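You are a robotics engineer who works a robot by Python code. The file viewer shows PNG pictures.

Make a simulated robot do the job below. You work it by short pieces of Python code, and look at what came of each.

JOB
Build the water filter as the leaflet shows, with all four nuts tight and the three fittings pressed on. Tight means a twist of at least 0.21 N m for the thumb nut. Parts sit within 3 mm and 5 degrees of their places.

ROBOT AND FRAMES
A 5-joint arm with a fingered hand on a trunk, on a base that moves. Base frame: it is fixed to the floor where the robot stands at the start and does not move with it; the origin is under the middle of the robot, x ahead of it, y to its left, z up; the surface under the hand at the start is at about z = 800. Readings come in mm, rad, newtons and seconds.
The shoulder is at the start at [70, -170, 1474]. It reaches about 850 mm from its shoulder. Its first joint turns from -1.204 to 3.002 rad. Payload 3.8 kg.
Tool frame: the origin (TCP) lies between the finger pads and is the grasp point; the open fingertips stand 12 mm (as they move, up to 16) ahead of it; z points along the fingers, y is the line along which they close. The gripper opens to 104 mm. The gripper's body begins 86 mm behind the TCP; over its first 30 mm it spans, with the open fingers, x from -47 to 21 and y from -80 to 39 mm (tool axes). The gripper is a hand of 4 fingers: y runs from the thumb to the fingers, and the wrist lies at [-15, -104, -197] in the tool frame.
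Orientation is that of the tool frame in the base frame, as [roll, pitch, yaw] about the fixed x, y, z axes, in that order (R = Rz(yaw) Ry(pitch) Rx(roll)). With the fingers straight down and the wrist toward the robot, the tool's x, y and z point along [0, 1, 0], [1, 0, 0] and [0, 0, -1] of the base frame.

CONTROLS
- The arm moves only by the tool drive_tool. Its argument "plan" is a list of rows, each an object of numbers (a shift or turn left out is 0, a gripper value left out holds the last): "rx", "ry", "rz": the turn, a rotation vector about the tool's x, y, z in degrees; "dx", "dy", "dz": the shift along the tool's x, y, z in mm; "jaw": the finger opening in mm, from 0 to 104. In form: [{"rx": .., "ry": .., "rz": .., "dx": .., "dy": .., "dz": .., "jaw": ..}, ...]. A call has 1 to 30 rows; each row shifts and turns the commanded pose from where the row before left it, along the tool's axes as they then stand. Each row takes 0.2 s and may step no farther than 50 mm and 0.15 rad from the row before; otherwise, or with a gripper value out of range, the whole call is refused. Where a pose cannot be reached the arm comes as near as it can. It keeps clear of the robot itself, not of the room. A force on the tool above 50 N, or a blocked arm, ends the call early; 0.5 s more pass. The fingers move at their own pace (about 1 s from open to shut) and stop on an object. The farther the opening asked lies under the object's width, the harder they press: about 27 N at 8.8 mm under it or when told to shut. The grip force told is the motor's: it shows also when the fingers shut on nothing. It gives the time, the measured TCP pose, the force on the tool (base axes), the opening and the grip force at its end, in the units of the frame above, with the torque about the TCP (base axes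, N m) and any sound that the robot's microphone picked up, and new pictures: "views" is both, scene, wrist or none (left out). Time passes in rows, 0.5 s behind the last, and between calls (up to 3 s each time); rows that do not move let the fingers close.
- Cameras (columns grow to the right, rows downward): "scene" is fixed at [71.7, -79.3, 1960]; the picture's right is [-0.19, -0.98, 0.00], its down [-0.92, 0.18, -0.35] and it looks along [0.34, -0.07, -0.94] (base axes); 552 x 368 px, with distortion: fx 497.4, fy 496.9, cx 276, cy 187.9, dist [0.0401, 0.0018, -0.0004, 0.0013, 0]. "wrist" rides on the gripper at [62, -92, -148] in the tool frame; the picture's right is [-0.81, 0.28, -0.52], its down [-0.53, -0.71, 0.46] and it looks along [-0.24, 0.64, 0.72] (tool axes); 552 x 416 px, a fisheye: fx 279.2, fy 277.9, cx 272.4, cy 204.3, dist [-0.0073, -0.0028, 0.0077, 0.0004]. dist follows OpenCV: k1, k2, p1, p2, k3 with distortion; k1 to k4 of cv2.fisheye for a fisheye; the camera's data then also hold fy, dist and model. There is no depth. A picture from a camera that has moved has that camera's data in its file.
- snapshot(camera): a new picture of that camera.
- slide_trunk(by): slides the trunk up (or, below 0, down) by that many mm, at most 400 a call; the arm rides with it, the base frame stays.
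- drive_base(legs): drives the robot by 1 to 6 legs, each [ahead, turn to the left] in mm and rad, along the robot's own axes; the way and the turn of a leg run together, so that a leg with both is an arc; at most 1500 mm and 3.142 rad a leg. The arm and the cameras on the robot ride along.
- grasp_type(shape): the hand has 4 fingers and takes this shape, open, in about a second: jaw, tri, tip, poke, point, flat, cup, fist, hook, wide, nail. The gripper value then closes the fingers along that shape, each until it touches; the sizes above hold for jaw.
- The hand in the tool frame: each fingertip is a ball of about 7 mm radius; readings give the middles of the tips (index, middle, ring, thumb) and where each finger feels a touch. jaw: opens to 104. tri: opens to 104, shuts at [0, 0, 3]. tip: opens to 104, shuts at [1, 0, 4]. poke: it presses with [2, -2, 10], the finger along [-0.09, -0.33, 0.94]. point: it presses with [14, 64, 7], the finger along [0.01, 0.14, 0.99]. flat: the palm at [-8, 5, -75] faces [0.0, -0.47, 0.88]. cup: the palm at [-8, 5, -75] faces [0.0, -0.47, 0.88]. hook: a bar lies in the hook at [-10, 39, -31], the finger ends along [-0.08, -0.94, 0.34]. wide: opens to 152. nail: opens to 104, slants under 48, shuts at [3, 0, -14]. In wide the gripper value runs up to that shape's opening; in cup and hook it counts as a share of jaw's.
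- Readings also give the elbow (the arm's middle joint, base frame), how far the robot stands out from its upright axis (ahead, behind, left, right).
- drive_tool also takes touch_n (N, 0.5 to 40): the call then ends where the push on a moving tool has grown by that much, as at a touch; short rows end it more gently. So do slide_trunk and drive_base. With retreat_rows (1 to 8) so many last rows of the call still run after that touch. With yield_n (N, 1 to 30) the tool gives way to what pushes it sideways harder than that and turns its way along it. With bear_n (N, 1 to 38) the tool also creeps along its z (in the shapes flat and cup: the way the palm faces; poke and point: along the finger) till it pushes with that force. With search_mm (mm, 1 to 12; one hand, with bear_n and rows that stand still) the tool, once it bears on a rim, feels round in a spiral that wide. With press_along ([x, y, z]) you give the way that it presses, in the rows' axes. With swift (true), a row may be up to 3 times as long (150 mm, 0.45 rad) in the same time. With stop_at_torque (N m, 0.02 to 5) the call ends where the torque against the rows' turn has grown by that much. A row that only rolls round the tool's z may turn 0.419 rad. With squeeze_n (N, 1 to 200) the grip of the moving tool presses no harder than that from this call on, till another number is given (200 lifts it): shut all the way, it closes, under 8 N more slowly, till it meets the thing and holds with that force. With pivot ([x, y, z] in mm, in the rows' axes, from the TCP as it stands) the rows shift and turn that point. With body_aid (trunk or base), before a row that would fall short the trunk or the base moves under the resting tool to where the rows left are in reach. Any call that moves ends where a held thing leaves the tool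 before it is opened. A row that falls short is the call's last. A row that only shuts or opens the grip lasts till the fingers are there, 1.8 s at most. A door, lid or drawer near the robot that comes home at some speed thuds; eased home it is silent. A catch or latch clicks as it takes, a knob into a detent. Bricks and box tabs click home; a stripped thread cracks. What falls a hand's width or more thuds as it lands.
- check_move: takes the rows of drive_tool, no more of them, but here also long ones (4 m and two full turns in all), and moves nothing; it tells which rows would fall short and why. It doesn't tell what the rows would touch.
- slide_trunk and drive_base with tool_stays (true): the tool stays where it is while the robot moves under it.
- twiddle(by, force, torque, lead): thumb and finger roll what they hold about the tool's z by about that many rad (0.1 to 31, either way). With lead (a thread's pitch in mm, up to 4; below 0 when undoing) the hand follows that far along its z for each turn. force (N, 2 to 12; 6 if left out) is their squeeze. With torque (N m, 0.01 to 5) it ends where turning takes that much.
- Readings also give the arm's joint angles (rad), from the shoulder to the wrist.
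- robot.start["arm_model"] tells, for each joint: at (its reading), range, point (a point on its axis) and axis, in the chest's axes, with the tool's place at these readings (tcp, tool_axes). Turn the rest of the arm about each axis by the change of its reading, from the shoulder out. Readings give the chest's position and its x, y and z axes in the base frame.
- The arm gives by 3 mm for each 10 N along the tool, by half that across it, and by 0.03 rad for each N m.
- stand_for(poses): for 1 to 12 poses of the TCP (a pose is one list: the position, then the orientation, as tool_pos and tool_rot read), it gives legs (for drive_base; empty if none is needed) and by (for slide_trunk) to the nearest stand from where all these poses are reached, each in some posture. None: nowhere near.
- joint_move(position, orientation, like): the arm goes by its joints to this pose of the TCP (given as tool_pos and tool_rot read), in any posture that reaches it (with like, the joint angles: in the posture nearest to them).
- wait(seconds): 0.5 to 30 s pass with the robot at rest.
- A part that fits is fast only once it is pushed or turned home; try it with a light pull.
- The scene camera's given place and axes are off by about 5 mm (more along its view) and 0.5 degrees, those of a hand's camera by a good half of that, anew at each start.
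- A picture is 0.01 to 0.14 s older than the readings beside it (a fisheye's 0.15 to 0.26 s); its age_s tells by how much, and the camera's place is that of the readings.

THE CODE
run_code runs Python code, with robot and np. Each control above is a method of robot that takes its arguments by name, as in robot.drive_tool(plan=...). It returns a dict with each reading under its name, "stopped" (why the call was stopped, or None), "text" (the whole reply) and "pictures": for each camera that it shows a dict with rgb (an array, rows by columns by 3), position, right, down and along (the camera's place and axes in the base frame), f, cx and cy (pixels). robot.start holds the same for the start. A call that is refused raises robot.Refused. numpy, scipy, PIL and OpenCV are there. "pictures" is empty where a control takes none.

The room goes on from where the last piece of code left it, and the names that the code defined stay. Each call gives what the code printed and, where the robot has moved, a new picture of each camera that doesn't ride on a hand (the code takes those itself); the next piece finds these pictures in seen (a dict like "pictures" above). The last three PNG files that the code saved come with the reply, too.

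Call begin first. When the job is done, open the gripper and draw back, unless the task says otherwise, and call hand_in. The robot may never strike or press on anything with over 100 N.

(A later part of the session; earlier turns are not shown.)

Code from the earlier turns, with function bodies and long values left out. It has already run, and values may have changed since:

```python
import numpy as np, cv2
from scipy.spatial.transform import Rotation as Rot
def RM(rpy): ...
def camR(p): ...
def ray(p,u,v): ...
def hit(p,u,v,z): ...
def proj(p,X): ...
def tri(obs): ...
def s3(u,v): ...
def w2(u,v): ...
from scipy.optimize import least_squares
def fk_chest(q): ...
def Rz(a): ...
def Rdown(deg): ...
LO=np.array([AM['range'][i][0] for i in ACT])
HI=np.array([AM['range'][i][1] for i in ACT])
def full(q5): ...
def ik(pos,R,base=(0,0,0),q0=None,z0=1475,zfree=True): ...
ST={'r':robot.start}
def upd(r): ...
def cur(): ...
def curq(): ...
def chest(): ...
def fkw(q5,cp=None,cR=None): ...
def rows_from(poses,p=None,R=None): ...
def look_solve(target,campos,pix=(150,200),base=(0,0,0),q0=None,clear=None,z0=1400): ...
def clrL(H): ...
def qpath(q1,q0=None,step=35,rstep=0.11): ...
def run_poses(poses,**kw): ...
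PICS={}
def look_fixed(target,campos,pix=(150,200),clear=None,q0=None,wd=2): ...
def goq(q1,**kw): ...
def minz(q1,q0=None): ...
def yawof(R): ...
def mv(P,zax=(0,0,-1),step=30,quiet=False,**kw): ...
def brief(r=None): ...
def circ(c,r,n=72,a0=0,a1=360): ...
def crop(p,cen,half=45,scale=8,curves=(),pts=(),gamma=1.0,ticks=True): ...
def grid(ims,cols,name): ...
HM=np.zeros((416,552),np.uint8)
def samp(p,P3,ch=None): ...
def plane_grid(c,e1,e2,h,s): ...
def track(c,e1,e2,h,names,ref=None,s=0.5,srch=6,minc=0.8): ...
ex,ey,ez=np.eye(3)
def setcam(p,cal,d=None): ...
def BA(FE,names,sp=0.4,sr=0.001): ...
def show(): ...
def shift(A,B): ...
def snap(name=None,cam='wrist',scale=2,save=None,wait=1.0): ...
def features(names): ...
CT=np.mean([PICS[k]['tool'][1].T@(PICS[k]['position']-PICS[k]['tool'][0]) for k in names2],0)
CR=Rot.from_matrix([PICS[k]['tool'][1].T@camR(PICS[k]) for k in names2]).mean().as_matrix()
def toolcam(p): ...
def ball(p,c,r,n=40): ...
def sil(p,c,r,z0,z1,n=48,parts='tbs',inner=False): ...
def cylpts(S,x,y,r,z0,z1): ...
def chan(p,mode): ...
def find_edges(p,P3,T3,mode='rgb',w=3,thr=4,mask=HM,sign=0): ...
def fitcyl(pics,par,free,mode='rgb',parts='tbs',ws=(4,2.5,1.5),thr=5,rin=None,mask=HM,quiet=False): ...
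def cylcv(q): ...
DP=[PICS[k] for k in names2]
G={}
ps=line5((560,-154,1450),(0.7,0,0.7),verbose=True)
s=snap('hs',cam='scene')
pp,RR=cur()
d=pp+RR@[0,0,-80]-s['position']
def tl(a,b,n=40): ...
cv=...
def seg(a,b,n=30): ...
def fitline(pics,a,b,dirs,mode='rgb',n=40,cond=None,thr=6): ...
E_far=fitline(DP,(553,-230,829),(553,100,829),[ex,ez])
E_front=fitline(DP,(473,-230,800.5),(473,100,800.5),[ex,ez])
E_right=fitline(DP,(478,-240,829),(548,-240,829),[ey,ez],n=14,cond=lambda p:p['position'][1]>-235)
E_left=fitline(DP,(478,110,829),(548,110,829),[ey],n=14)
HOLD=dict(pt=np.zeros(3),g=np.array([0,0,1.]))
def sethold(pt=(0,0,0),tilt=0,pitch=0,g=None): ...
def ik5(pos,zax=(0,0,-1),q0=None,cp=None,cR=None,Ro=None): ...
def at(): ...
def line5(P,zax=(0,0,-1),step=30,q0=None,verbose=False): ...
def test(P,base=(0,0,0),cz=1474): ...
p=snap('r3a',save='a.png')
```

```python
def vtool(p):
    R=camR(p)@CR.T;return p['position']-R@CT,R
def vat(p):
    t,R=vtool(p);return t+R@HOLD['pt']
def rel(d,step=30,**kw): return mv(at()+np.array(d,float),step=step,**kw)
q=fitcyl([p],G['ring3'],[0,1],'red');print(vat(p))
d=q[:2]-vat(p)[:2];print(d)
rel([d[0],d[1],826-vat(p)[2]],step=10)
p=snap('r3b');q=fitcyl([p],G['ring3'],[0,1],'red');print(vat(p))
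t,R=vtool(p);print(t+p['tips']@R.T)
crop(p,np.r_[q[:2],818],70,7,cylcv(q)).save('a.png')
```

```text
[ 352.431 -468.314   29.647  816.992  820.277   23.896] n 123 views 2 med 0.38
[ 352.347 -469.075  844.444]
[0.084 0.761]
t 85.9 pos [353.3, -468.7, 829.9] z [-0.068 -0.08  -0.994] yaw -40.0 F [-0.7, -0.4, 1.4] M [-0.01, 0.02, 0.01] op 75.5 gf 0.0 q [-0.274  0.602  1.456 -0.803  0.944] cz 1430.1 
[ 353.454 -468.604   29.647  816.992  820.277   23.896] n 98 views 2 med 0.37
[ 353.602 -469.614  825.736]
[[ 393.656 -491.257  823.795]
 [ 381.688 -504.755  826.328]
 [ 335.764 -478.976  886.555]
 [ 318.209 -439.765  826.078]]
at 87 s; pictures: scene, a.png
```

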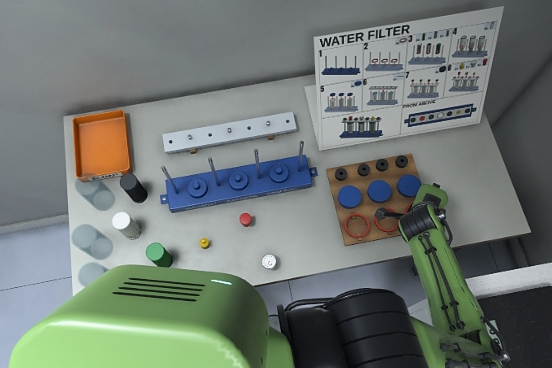

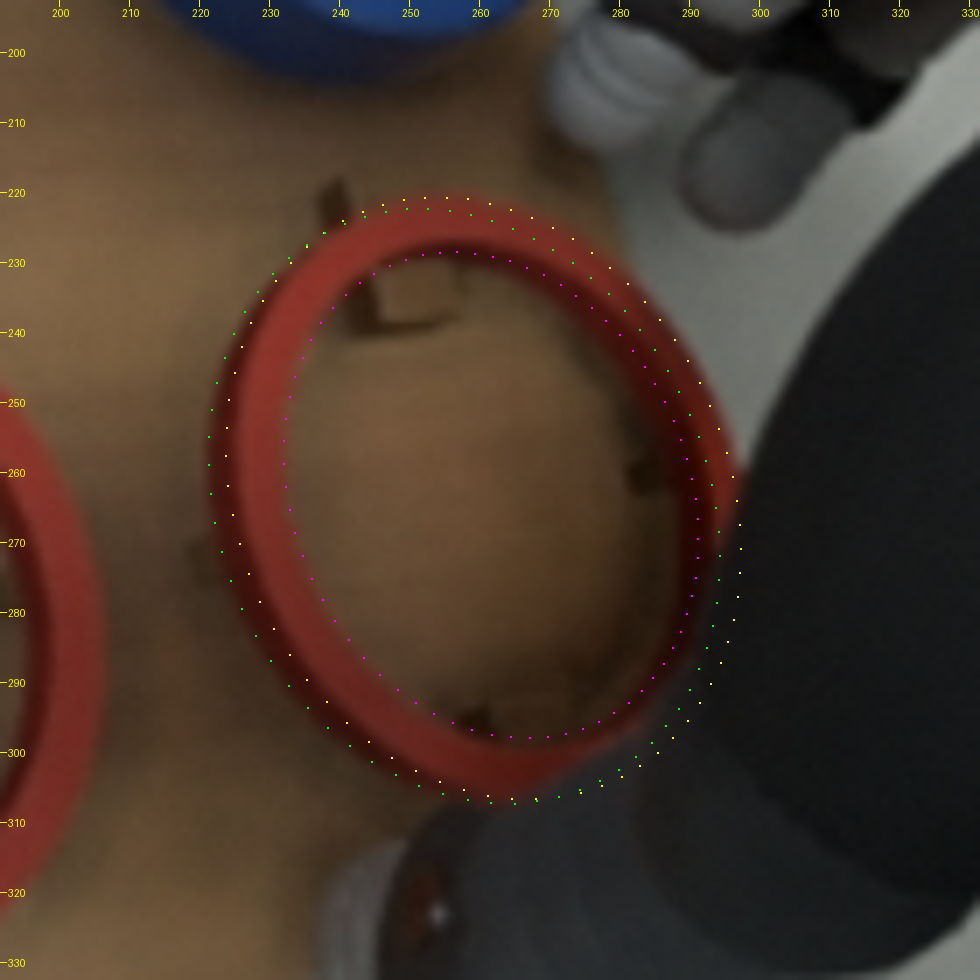

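```python
upd(robot.drive_tool(plan=[dict(jaw=70)]));print(ST['r']['fingertips'])
rel([0,0.5,-11],step=1.5,touch_n=2.5);print(at());print(ST['r']['text'])
p=snap('r3c');t,R=vtool(p);print(t+p['tips']@R.T,vat(p));brief()
```

```text
[[9.0, 41.6, 4.1], [-9.7, 42.4, 4.3], [-25.0, -7.6, -55.1], [-0.1, -41.8, 4.0]]
t 90.0 pos [353.4, -471.0, 821.5] z [-0.063 -0.084 -0.994] yaw -38.5 F [0.4, -0.2, -0.3] M [0.01, 0.01, 0.01] op 72.3 gf 0.2 q [-0.264  0.592  1.414 -0.756  0.913] cz 1430.0 STOP: stopped in row 8: the force on the tool changed by as much as was asked; the commanded pose now lies on the row's line, as far along as the tool got
   | touch: [[12.9, 44.8, 11.5], -, -, -]
   | stopped in row 8: the force on the tool changed by as much as was asked; the commanded pose now lies on the row's line, as far along as the tool got
[ 353.185 -471.284  818.119]
time: 90.0
tool_pos: [353.4, -471.0, 821.5]
tool_rot: [3.139, 0.105, 0.899]
wrist_force: [0.4, -0.2, -0.3]
moment: [0.01, 0.01, 0.01]
opening: 72.3
grasp_force: 0.2
shape: tri
fingertips: [[9.0, 41.6, 4.1], [-9.7, 42.4, 4.3], [-25.0, -7.6, -55.1], [0.1, -42.9, 2.4]]
touch: [[12.9, 44.8, 11.5], -, -, -]
joint angles: [-0.264, 0.592, 0.0, 1.414, 0.0, -0.756, 0.913]
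elbow: [26.0, -358.7, 1151.0]
joints allow a turn about the tool's z of: [0.0, 0.0]
trunk travel left (down, up): [-882.0, 58.0]
robot x, y, heading: [3.8, 1.9, 0.001]
stands out: [412.0, 272.0, 309.0, 525.0]
chest position: [-0.3, -0.9, 1430.0]
chest axes: [[1.0, 0.0, 0.0001], [0.0, 1.0, 0.0002], [-0.0001, -0.0002, 1.0]]
stopped in row 8: the force on the tool changed by as much as was asked; the commanded pose now lies on the row's line, as far along as the tool got
[[ 391.408 -489.716  815.71 ]
 [ 380.434 -504.773  817.492]
 [ 335.824 -480.623  878.236]
 [ 319.918 -443.831  818.442]] [ 353.342 -470.729  817.408]
t 91.0 pos [352.8, -468.7, 820.9] z [-0.065 -0.082 -0.994] yaw -38.5 F [0.4, -1.1, 0.2] M [0.0, -0.05, 0.01] op 72.4 gf 0.0 q [-0.264  0.59   1.415 -0.757  0.911] cz 1430.0 
   | mean force: [-0.09, -0.23, 0.44]
   | touch: [[13.2, 44.9, 12.0], -, -, -]
at 91 s; pictures: scene
```

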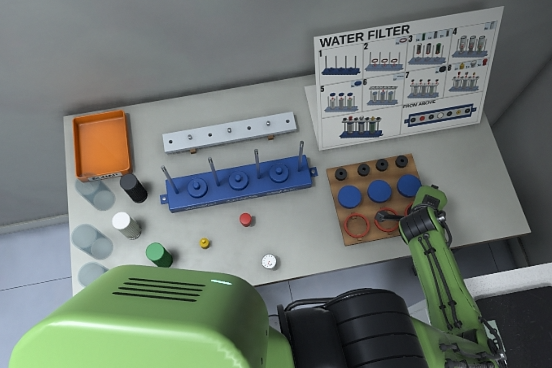

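```python
rel([0,0,0.8])
r=upd(robot.drive_tool(plan=[dict(jaw=0)],squeeze_n=6));brief();print(r['fingertips'])
p=snap('r3d');brief()
rel([0,0,24],step=6)
p2=snap('r3e');brief();print(ST['r']['fingertips'])
grid([crop(p,(255,255),70,6),crop(p2,(255,255),70,6)],2,'a.png')
```

```text
t 91.7 pos [352.5, -469.8, 821.0] z [-0.065 -0.083 -0.994] yaw -38.5 F [0.6, 0.1, -0.6] M [0.0, 0.01, -0.01] op 70.9 gf 0.1 q [-0.265  0.592  1.419 -0.759  0.913] cz 1430.0 
t 93.0 pos [352.5, -469.6, 820.9] z [-0.065 -0.083 -0.994] yaw -38.5 F [-0.8, -0.3, 0.6] M [0.0, -0.05, 0.0] op 52.0 gf 5.8 q [-0.265  0.592  1.419 -0.759  0.913] cz 1430.0 
   | mean force: [0.05, 0.06, -0.11]
   | touch: [[8.5, 25.3, 4.0], [-6.7, 24.4, 3.6], -, [0.2, -31.7, 2.0]]
[[9.0, 31.4, 4.4], [-9.0, 30.3, 4.3], [-25.2, -7.3, -57.2], [-0.7, -37.9, 2.9]]
t 94.0 pos [352.6, -469.7, 821.0] z [-0.065 -0.083 -0.994] yaw -38.5 F [0.2, 0.3, -0.4] M [-0.01, -0.03, 0.02] op 50.4 gf 6.1 q [-0.265  0.592  1.419 -0.759  0.913] cz 1430.0 
   | mean force: [0.41, 0.1, 0.28]
   | touch: [[8.2, 24.9, 4.0], [-7.1, 24.2, 3.9], -, [0.8, -33.4, 2.9]]
t 95.1 pos [353.4, -469.1, 845.4] z [-0.069 -0.074 -0.995] yaw -43.4 F [0.1, 0.3, 0.0] M [-0.01, 0.0, -0.02] op 50.4 gf 5.2 q [-0.288  0.627  1.524 -0.89   1.012] cz 1430.0 
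   | touch: [[9.1, 24.9, 4.3], [-7.8, 23.6, 4.0], -, [0.6, -32.8, 3.1]]
t 96.1 pos [353.6, -469.1, 845.1] z [-0.069 -0.074 -0.995] yaw -43.4 F [0.5, -0.4, 0.0] M [0.02, -0.05, 0.02] op 50.4 gf 6.4 q [-0.288  0.625  1.524 -0.89   1.011] cz 1430.0 
   | mean force: [-0.08, 0.21, 0.0]
   | touch: [[9.3, 25.9, 4.1], [-6.3, 24.9, 4.3], -, [0.2, -32.9, 3.0]]
[[8.7, 29.4, 3.9], [-9.1, 29.0, 4.1], [-25.2, -3.9, -65.4], [-0.7, -37.9, 2.9]]
at 96 s; pictures: scene, a.png
```

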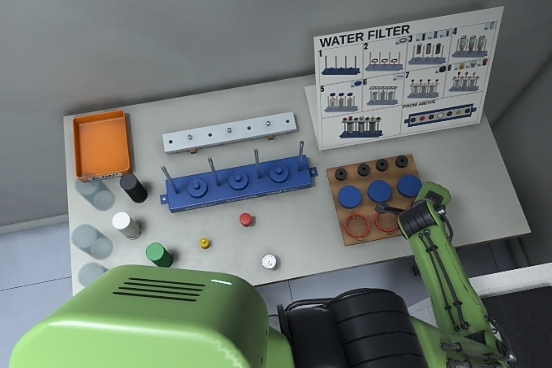

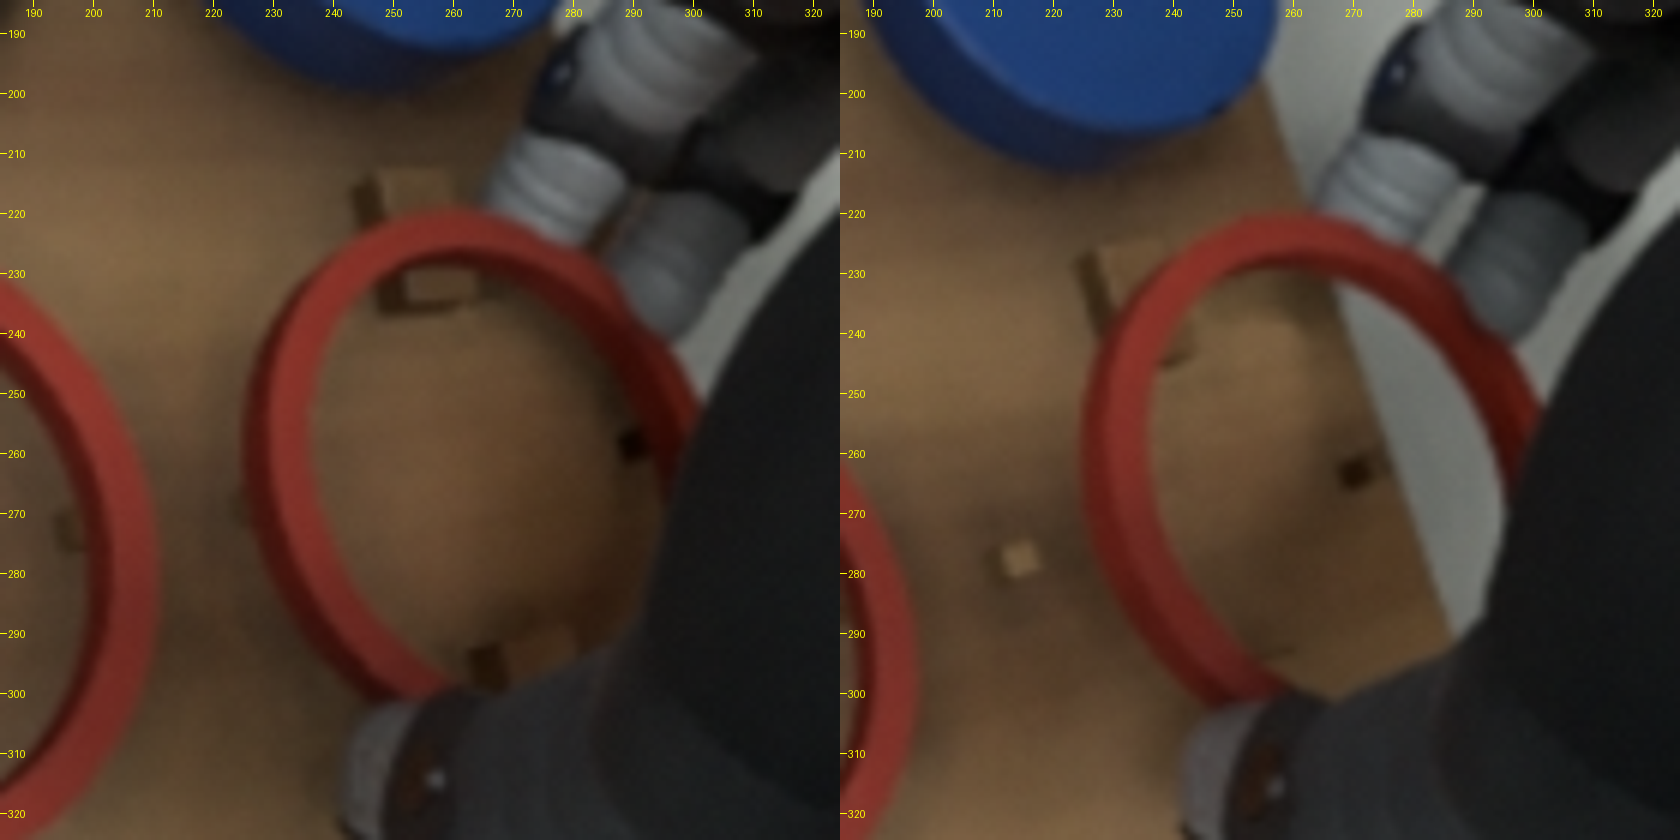

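```python
def gen_model(p,prims,c,Rm,dens=3):
    """prims: ('cyl',r,z0,z1,parts) or ('hole',r,z0,z1,parts); local frame c,Rm. returns list of (prim index,S)"""
    loc={'position':Rm.T@(p['position']-c)};out=[]
    for i,(kind,r,z0,z1,parts) in enumerate(prims):
        n=int(max(16,min(90,r*dens)))
        if kind=='cyl':S=sil(loc,(0,0),r,z0,z1,n,parts)
        else:
            S=sil(loc,(0,0),r,z0,z1,n,parts,inner=True)
            if 'f' in parts:
                S2=sil(loc,(0,0),r,z0,z1,n,'b',inner=True);S2[:,1]=1;S=np.r_[S,S2]
        if len(S):out.append((i,S))
    return out
def fitobj(pics,primf,x0,free,mode='rgb',ws=(3,2,1.5),thr=4,mask=HM,prior=None,quiet=False,Rbase=np.eye(3)):
    """x: cx,cy,cz,rx,ry (deg), shape params..."""
    x=np.array(x0,float);free=list(free)
    fr=lambda x:(x[:3],Rbase@Rot.from_rotvec(np.radians([x[3],x[4],0])).as_matrix())
    for w_ in ws:
        dat=[];c,Rm=fr(x);pr=primf(x[5:])
        for p in pics:
            if (c-p['position'])@p['along']<40:continue
            for i,S in gen_model(p,pr,c,Rm):
                P3=c+cylpts(S,0,0,*pr[i][1:4])@Rm.T
                T3=np.where(((S[:,1]==0)|(S[:,1]==1))[:,None],np.c_[-np.sin(S[:,0]),np.cos(S[:,0]),0*S[:,0]],ez)@Rm.T
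                e,n,okk=find_edges(p,P3,T3,mode,w_,thr,p.get('mask',mask))
                if okk.sum()>1:dat.append((p,i,S[okk],e[okk],n[okk]))
        def f(y):
            q=x.copy();q[free]=y;c,Rm=fr(q);pr=primf(q[5:])
            r=[((proj(p,c+cylpts(S,0,0,*pr[i][1:4])@Rm.T)-e)*n).sum(1) for p,i,S,e,n in dat]
            if prior is not None:r.append((y-np.array(x0)[free])/np.array(prior)*0.4)
            return np.concatenate(r)
        npr=len(free) if prior is not None else 0
        def loss(z):
            o=np.array([np.log1p(z),1/(1+z),-1/(1+z)**2])
            if npr:o[:,-npr:]=[z[-npr:],np.ones(npr),np.zeros(npr)]
            return o
        s=least_squares(f,x[free],loss=loss,f_scale=.4);x[free]=s.x
    if not quiet:print(x,'n',len(s.fun),'med',np.median(abs(s.fun)).round(2))
    return x
def objcv(p,primf,x,Rbase=np.eye(3)):
    c=x[:3];Rm=Rbase@Rot.from_rotvec(np.radians([x[3],x[4],0])).as_matrix();pr=primf(x[5:])
    return [c+cylpts(S,0,0,*pr[i][1:4])@Rm.T for i,S in gen_model(p,pr,c,Rm)]
ringf=lambda s:[('cyl',s[0],-s[2]/2,s[2]/2,'tnb'),('hole',s[1],-s[2]/2,s[2]/2,'tbf')]
xr=fitobj(DP,ringf,[353,-321.8,818.3,0,0,29.5,25,4.5],[0,1,2,5,6,7],ws=(2,1.5,1))
xr2=fitobj(DP,ringf,[353,-395.7,818.3,0,0,29.5,25,4.5],[0,1,2,5,6,7],ws=(2,1.5,1))
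mv((380,-330,900),quiet=True);mv((390,-200,890));p=snap('r3f')
def holdframe():
    g=HOLD['g'];z=-g;x=np.array([0,1.,0]);x=x-z*(x@z);x/=np.linalg.norm(x);return np.c_[x,np.cross(z,x),z]
def handmask(p,thr=70):
    a=p['rgb'].astype(float);grey=(a.max(-1)-a.min(-1))<14
    m=(grey&(cv2.dilate(HM,np.ones((41,41),np.uint8))>0)&(a.mean(-1)<thr)).astype(np.uint8)
    return cv2.dilate(m,np.ones((3,3),np.uint8))
tc=toolcam(p);Rb=holdframe()
HM2=HM.copy();HM2[150:330,200:335]=0
cv2.fillPoly(HM2,[np.array([(335,180),(302,250),(291,290),(262,299),(240,300),(236,335),(335,335)])],1);cv2.fillPoly(HM2,[np.array([(263,150),(263,220),(285,232),(296,246),(335,215),(335,150)])],1)
xh=fitobj([tc],ringf,np.r_[0,-3,2.5,0,0,xr[5:]],range(5),mask=HM2,Rbase=Rb,ws=(3,2,1.5,1),prior=[5,5,2,5,5])
grid([crop(tc,(260,260),55,7,objcv(tc,ringf,xh,Rb)),crop(PICS['d0'],xr[:3],55,7,objcv(PICS['d0'],ringf,xr))],2,'a.png');print(ST['r']['text'])
```

```text
[ 352.896 -321.401  818.381    0.       0.      29.498   24.918    5.728] n 1762 med 0.21
[ 352.937 -395.326  818.669    0.       0.      29.616   24.919    5.515] n 1407 med 0.21
t 99.3 pos [389.9, -199.4, 892.7] z [-0.    -0.108 -0.994] yaw 2.3 F [-0.2, 0.7, -0.8] M [-0.02, -0.02, 0.02] op 51.1 gf 6.4 q [-0.291  0.105  1.946 -1.011 -0.01 ] cz 1430.3 
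   | touch: [[8.7, 24.7, 4.4], [-6.7, 23.6, 3.9], -, [1.2, -33.7, 3.3]]
[ 0.355 -2.964  4.249 -0.239 -0.548 29.498 24.918  5.728] n 146 med 0.15
time: 100.3
tool_pos: [389.9, -199.1, 892.5]
tool_rot: [-3.14, 0.105, 1.607]
wrist_force: [-0.5, -0.3, -0.1]
mean force: [0.05, 0.2, -0.07]
moment: [-0.01, 0.01, -0.01]
opening: 50.7
grasp_force: 6.0
shape: tri
fingertips: [[8.7, 29.4, 3.9], [-9.1, 29.0, 4.1], [-25.2, -3.9, -65.4], [0.3, -38.2, 3.4]]
touch: [[8.7, 25.5, 4.4], [-7.1, 24.5, 4.5], -, [1.2, -33.3, 2.8]]
joint angles: [-0.291, 0.105, 0.0, 1.946, 0.0, -1.011, -0.007]
elbow: [1.5, -204.4, 1096.8]
trunk travel left (down, up): [-882.0, 58.0]
robot x, y, heading: [3.8, 1.9, 0.001]
stands out: [455.0, 272.0, 309.0, 309.0]
chest position: [0.3, 0.6, 1430.3]
chest axes: [[1.0, 0.0, 0.0], [0.0, 1.0, 0.0], [0.0, 0.0, 1.0]]
at 100 s; pictures: scene, a.png
```

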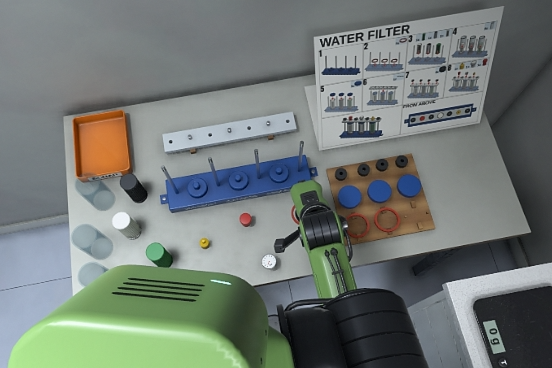

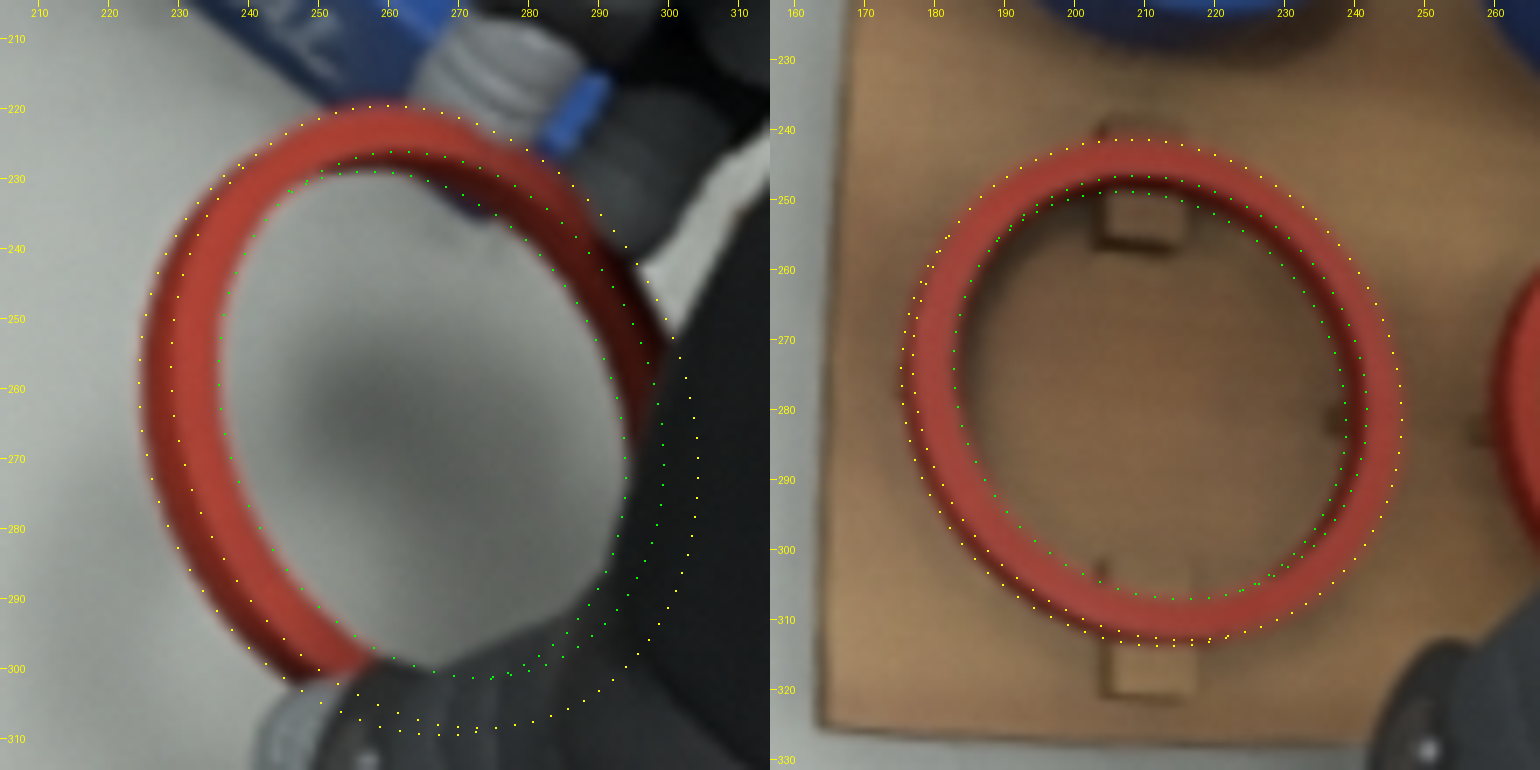

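```python
X0=512.8;RODY=[84.9,-15.1,-115.1,-215.1];SEATY=[34.9,-65.1,-165.1]
bossf=lambda s:[('cyl',23.85,830.15,842.05,'nbs'),('cyl',7.6,844.25,858.1,'nbs')]
STATE=dict(boss=[1,1,1],spig=[1,1,1],rodz=(840,985))
def world_edges(p):
    out=[]
    def add(c,r,z0,z1,parts):
        S=sil(p,c,r,z0,z1,int(max(16,r*3)),parts)
        if len(S):out.append((cylpts(S,c[0],c[1],r,z0,z1),np.where(((S[:,1]==0)|(S[:,1]==1))[:,None],np.c_[-np.sin(S[:,0]),np.cos(S[:,0]),0*S[:,0]],ez)))
    for y in RODY:add((X0,y),3.83,*STATE['rodz'],'s')
    for i,y in enumerate(SEATY):
        if STATE['boss'][i]:add((X0,y),23.85,830.15,842.05,'nbs' if STATE['boss'][i]==1 else 'n')
        if STATE['spig'][i]:add((X0,y),7.6,844.25,858.1,'nbs')
    out+=[seg(*E_far,60),seg(*E_front,60)]
    if p['position'][1]>-235:out.append(seg(*E_right,16))
    if p['position'][1]<105:out.append(seg(*E_left,16))
    for e in STATE.get('extra',[]):add(*e)
    return np.concatenate([o[0] for o in out]),np.concatenate([o[1] for o in out])
def moved(p,d):
    R=Rot.from_rotvec(d[3:]/1000).as_matrix()@camR(p);q=dict(p);q['position']=p['position']+d[:3];q['right'],q['down'],q['along']=R.T;return q
def localize(p,mask=HM,sp=(1.5,1.5,1),sr=(1.5,1.5,2),ws=(4,2.5,1.5,1.2),d0=None,quiet=False,edges=None):
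    d=np.zeros(6) if d0 is None else np.array(d0,float);sg=np.r_[sp,sr]
    for w_ in ws:
        q=moved(p,d);P3,T3=(edges or world_edges)(q)
        k=(P3-q['position'])@q['along']>30;P3=P3[k];T3=T3[k]
        e,n,okk=find_edges(q,P3,T3,'rgb',w_,4,mask);P3,e,n=P3[okk],e[okk],n[okk]
        def loss(z):
            o=np.array([np.log1p(z),1/(1+z),-1/(1+z)**2]);o[:,-6:]=[z[-6:],np.ones(6),np.zeros(6)];return o
        s=least_squares(lambda y:np.r_[((proj(moved(p,y),P3)-e)*n).sum(1),y/sg*0.5],d,loss=loss,f_scale=.4*max(1,w_/2));d=s.x
    q=moved(p,d);q['d']=d
    if not quiet:print('loc d',d,'n',len(P3),'inl',(abs(s.fun[:-6])<.5).sum(),'med',np.median(abs(s.fun[:-6])).round(2),'| held at',vat(q),'tilt',np.degrees((vtool(q)[1]@HOLD['g'])[:2]))
    return q
def overlay(p,name,extra=(),scale=2):
    crop(p,(276,208),(276,208),scale,[world_edges(p)[0]]+list(extra),ticks=False).save(name)
def held_from(x,Rb):
    Rm=Rb@Rot.from_rotvec(np.radians([x[3],x[4],0])).as_matrix();sethold(x[:3],g=-Rm[:,2]);print(HOLD)
held_from(xh,Rb)
HMR=HM.copy();cv2.ellipse(HMR,(264,264),(46,50),0,0,360,1,-1)
mv((430,-165,885),quiet=True);p=localize(snap(),HMR)
mv((X0,SEATY[2],885),step=15,touch_n=3)
p=localize(snap('r3g'),HMR);overlay(p,'a.png',[circ((X0,SEATY[2],844),24)]);brief()
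```

```text
{'pt': array([ 0.355, -2.964,  4.249]), 'g': array([0.1  , 0.01 , 0.995])}
loc d [-1.429  0.474  0.696 -0.76   0.276 -0.704] n 490 inl 448 med 0.12 | held at [ 429.845 -164.651  885.901] tilt [-0.154  0.071]
t 105.9 pos [517.3, -164.7, 888.5] z [ 0.006 -0.101 -0.995] yaw 7.0 F [0.7, -1.9, -0.4] M [-0.02, -0.03, 0.01] op 50.7 gf 6.0 q [ 0.087  0.007  1.564 -1.005 -0.157] cz 1430.3 
   | touch: [[8.9, 24.7, 3.7], [-6.9, 23.6, 4.2], -, [1.2, -32.8, 3.1]]
loc d [-1.297  1.046  0.358 -0.69   0.958 -0.773] n 481 inl 434 med 0.14 | held at [ 512.853 -164.511  883.752] tilt [ 0.133 -0.025]
t 106.9 pos [515.0, -164.3, 888.4] z [ 0.006 -0.101 -0.995] yaw 7.0 F [0.6, -0.6, 0.1] M [0.02, 0.02, 0.0] op 50.7 gf 6.3 q [ 0.086  0.007  1.566 -1.005 -0.155] cz 1430.3 
   | mean force: [0.09, 0.0, -0.28]
   | touch: [[9.4, 24.9, 3.8], [-6.2, 24.1, 4.2], -, [0.9, -32.2, 2.3]]
at 107 s; pictures: scene, a.png
```

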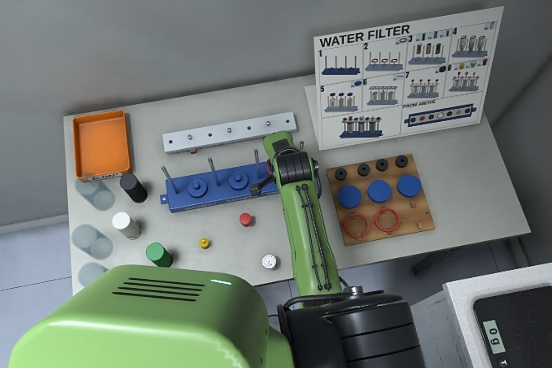

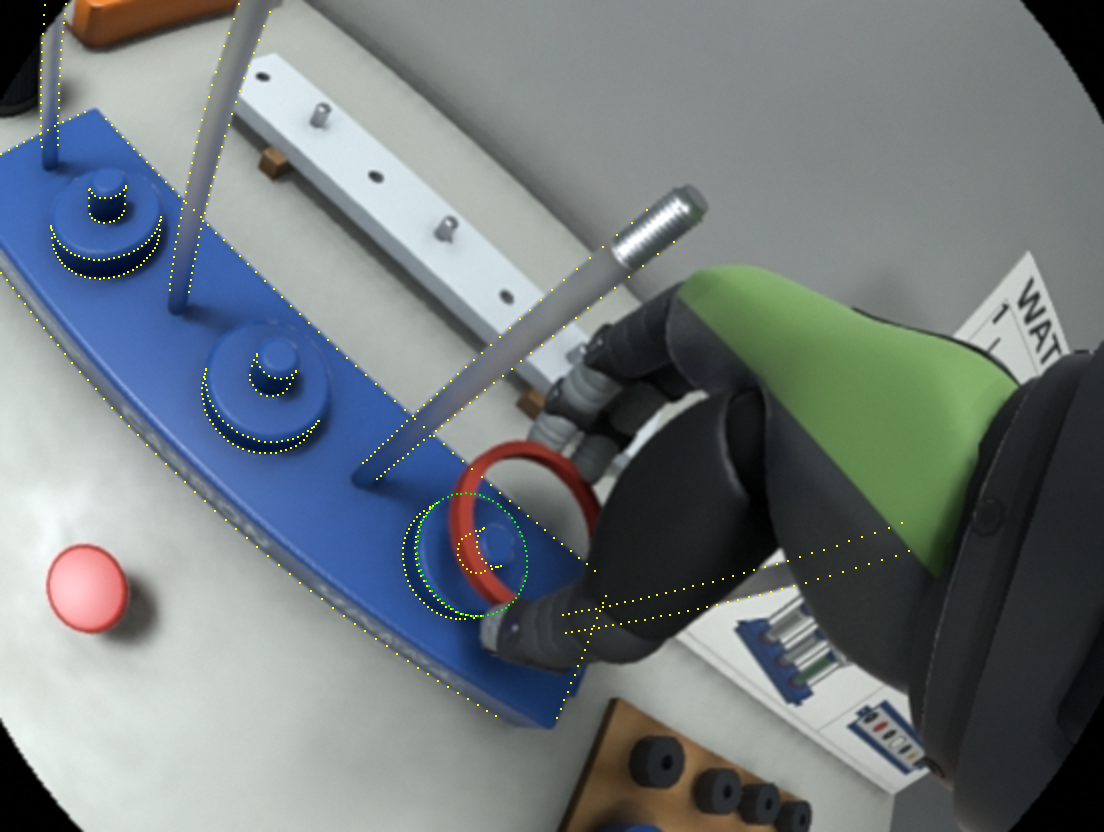

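```python
def servo(T,mask=HM,n=3,tol=0.35,step=10,touch_n=3,quiet=True,**lk):
    T=np.array(T,float)
    for i in range(n+1):
        p=localize(snap(wait=.7),mask,**lk);e=T-vat(p)
        if (np.linalg.norm(e[:2])<tol and abs(e[2])<1.2) or i==n:break
        r=rel(e,step=step,touch_n=touch_n,quiet=quiet)
        if r['stopped']:brief();p=localize(snap(wait=.7),mask,**lk);break
    return p
p=servo((X0,SEATY[2],850),HMR)
r=rel([0,0,-15],step=1.5,touch_n=2.5)
p=localize(snap('r3h'),HMR);brief()
crop(p,(255,260),70,6,[circ((X0,SEATY[2],844),23)]).save('a.png')
```

```text
loc d [-1.255  1.015  0.245 -0.589  1.03  -0.82 ] n 484 inl 441 med 0.15 | held at [ 512.904 -164.532  883.744] tilt [ 0.135 -0.019]
loc d [-0.026  0.072 -1.047  0.896  0.435 -1.61 ] n 385 inl 344 med 0.14 | held at [ 512.392 -164.943  849.326] tilt [0.1   0.028]
loc d [ 0.258  0.735 -0.404 -0.942 -0.184 -1.578] n 382 inl 345 med 0.14 | held at [ 512.706 -164.102  850.335] tilt [-0.386  0.138]
loc d [ 0.156  0.489  0.37   0.251  1.171 -1.525] n 383 inl 348 med 0.13 | held at [ 512.385 -165.391  849.821] tilt [ 0.033 -0.227]
t 115.4 pos [517.5, -165.7, 842.8] z [ 0.008 -0.1   -0.995] yaw 7.0 F [0.4, -0.5, 0.5] M [-0.02, 0.02, -0.01] op 51.1 gf 6.2 q [ 0.099  0.009  1.388 -0.841 -0.154] cz 1430.3 STOP: stopped in row 10: the force on the tool changed by as much as was asked; the commanded pose now lies on the row's line, as far along as the tool got
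   | touch: [[8.9, 26.4, 5.3], [-7.5, 25.1, 4.5], -, [1.4, -33.0, 3.3]]
   | stopped in row 10: the force on the tool changed by as much as was asked; the commanded pose now lies on the row's line, as far along as the tool got
loc d [-0.925  0.783 -0.232  1.659  1.56  -0.457] n 378 inl 342 med 0.13 | held at [ 513.451 -165.487  838.392] tilt [0.232 0.022]
t 116.4 pos [517.6, -165.7, 842.8] z [ 0.008 -0.1   -0.995] yaw 7.0 F [-0.7, 0.0, 2.0] M [0.0, -0.03, -0.01] op 51.1 gf 6.1 q [ 0.101  0.009  1.388 -0.841 -0.155] cz 1430.3 
   | mean force: [-0.12, -0.02, 0.44]
   | touch: [[8.6, 25.9, 5.0], [-7.5, 24.0, 4.1], -, [1.1, -33.1, 3.2]]
at 116 s; pictures: scene, a.png
```

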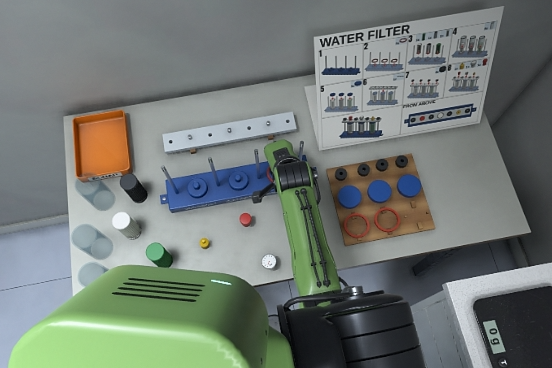

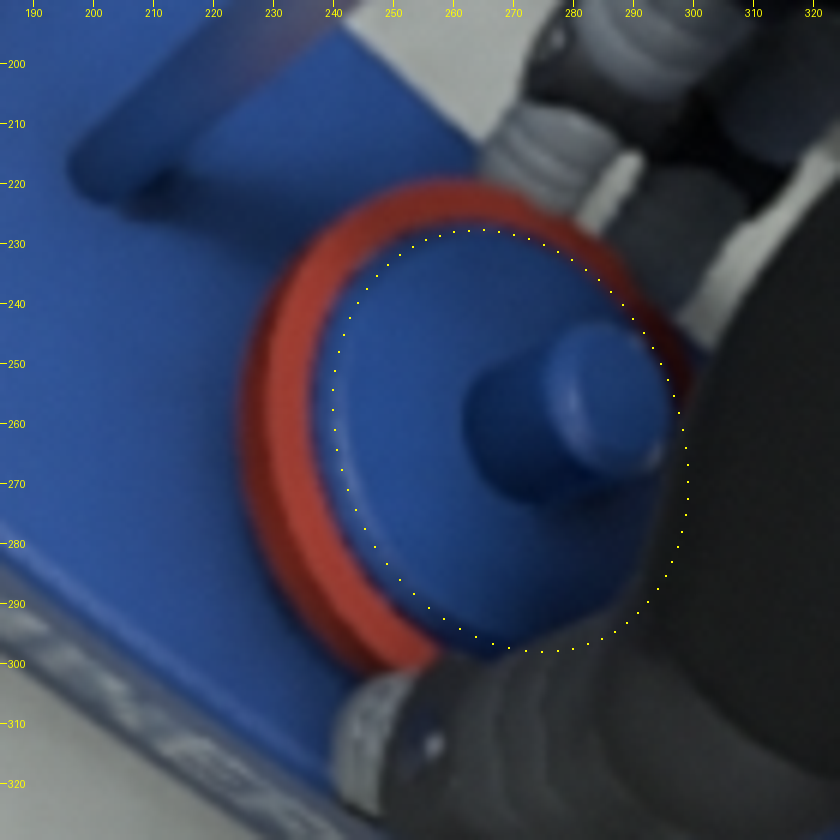

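```python
rel([0,0,0.7],quiet=True)
upd(robot.drive_tool(plan=[dict(jaw=72)]));brief()
rel([0,0,45],step=10,touch_n=4)
STATE['boss'][2]=2
p=localize(snap('r3i'))
xx_=fitobj([p],ringf,np.r_[X0,SEATY[2],833,0,0,xr[5:]],range(5),prior=[3,3,3,5,5],ws=(3,2,1.5))
crop(p,xx_[:3],60,6,objcv(p,ringf,xx_)).save('a.png')
```

```text
t 118.2 pos [517.4, -165.6, 843.0] z [-0.002 -0.101 -0.995] yaw 7.0 F [0.1, -0.1, 0.0] M [0.03, -0.01, 0.0] op 73.5 gf 0.2 q [ 0.105  0.009  1.388 -0.853 -0.154] cz 1430.3 
   | mean force: [0.05, -0.03, 0.41]
t 120.3 pos [516.6, -166.0, 888.6] z [-0.002 -0.101 -0.995] yaw 6.9 F [-0.5, -0.4, -0.6] M [0.02, 0.0, 0.0] op 73.5 gf 0.0 q [ 0.089  0.009  1.566 -1.016 -0.154] cz 1430.3 
loc d [ 0.097  0.976  0.247  1.013  0.847 -0.792] n 486 inl 437 med 0.16 | held at [ 512.968 -165.689  884.214] tilt [-0.258 -0.038]
[ 512.345 -165.094  834.391   -1.063   -0.685   29.498   24.918    5.728] n 192 med 0.2
at 121 s; pictures: scene, a.png
```

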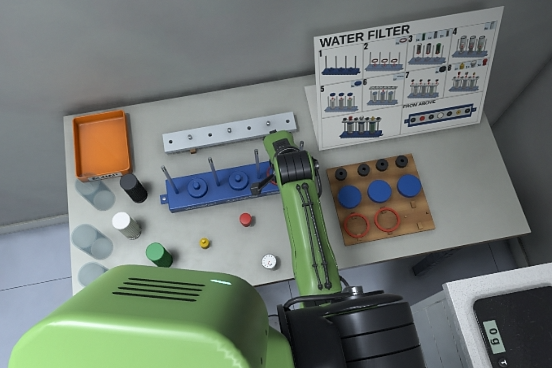

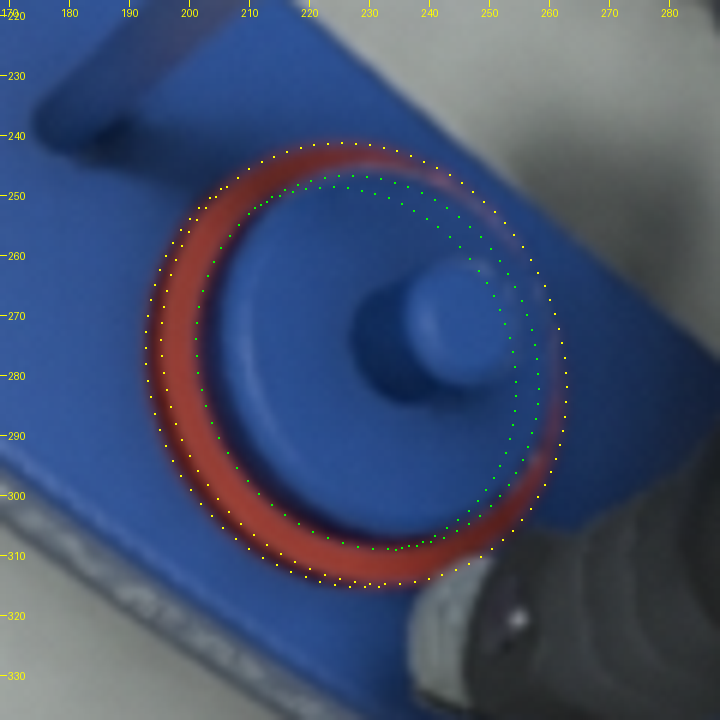

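```python
mv((420,-165,890),touch_n=4,quiet=True)
sethold()
upd(robot.slide_trunk(by=44))
mv((390,-165,1050))
def turn(deg,**kw):
    r=upd(robot.drive_base(legs=[[0,float(np.radians(deg))]],**kw));brief();print(r['robot x, y, heading'],r['chest position'],np.degrees(np.arctan2(r['chest axes'][0][1],r['chest axes'][0][0])).round(2));return r
r=turn(40)
p=snap('e1',save='a.png')
s=snap('s40',cam='scene',save='b.png')
```

```text
t 128.0 pos [391.6, -165.3, 1050.8] z [ 0.002 -0.    -1.   ] yaw -2.1 F [0.5, 0.6, 0.4] M [-0.03, 0.02, -0.04] op 73.5 gf 0.2 q [-0.227  0.035  2.307 -1.433  0.056] cz 1473.9 
t 130.4 pos [403.4, 126.2, 1050.8] z [ 0.002 -0.001 -1.   ] yaw 38.3 F [0.3, -0.2, 0.0] M [-0.03, -0.01, 0.01] op 73.5 gf 0.0 q [-0.227  0.035  2.307 -1.435  0.054] cz 1473.9 
[-2.0, 1.1, 0.707] [-0.8, -0.7, 1473.9] 40.29
at 132 s; pictures: scene, a.png, b.png
```

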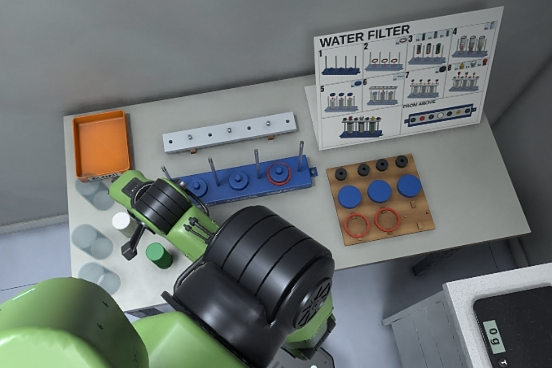

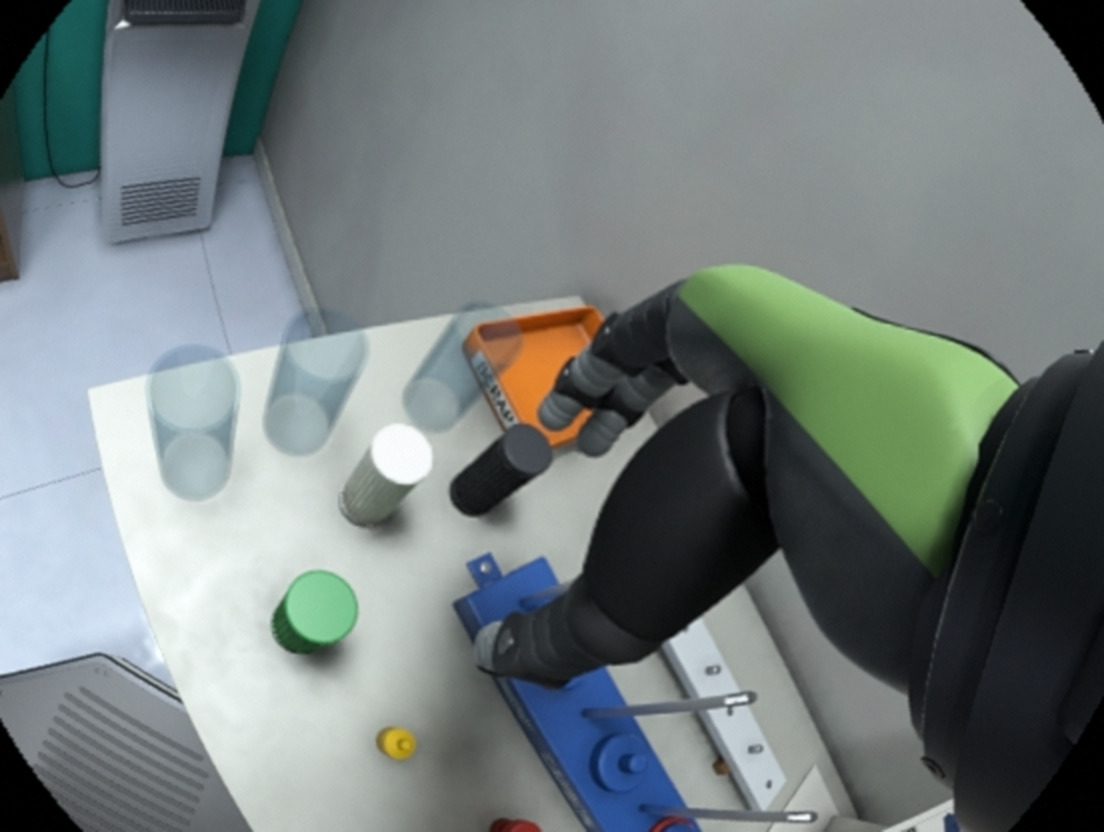

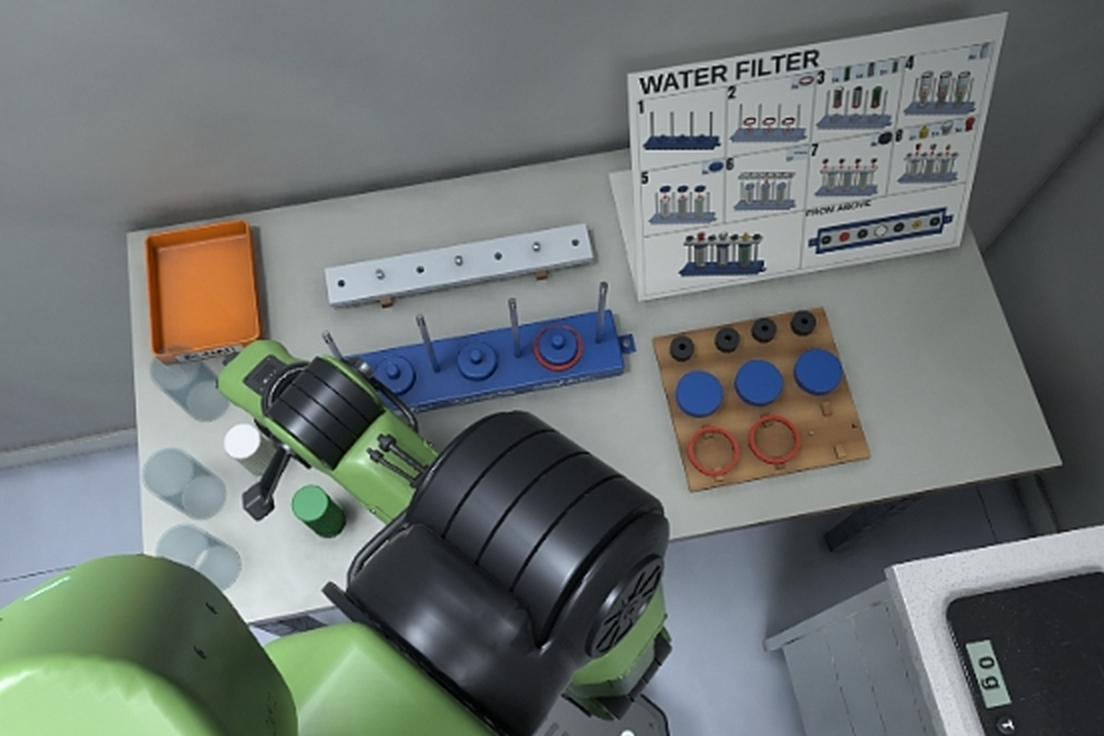

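```python
r=turn(49.5)
p=snap('e2',save='a.png')
r=upd(robot.drive_base(legs=[[140,0]]));brief();print(r['robot x, y, heading'],r['chest position'])
r=turn(-45)
p=snap('e3',save='b.png')
```

```text
t 134.9 pos [163.0, 391.6, 1051.3] z [ 0.003  0.002 -1.   ] yaw 88.4 F [0.1, 1.3, -0.4] M [0.02, -0.01, 0.01] op 73.5 gf 0.0 q [-0.227  0.035  2.307 -1.433  0.054] cz 1473.9 
[-3.4, -1.7, 1.57] [-1.0, 0.0, 1473.9] 90.3
t 137.7 pos [161.3, 531.6, 1050.5] z [ 0.001 -0.001 -1.   ] yaw 88.4 F [0.6, 0.6, 0.9] M [-0.04, -0.02, -0.01] op 73.5 gf 0.1 q [-0.227  0.033  2.307 -1.433  0.054] cz 1472.3 
[-4.1, 138.7, 1.576] [-0.2, 140.9, 1472.3]
t 140.3 pos [389.6, 303.1, 1051.1] z [ 0.002  0.002 -1.   ] yaw 43.7 F [0.5, 1.1, 0.5] M [0.02, -0.02, 0.01] op 73.5 gf 0.1 q [-0.227  0.035  2.306 -1.431  0.054] cz 1472.9 
[-1.3, 139.4, 0.799] [-0.8, 140.9, 1472.9] 45.77
at 141 s; pictures: scene, a.png, b.png
```

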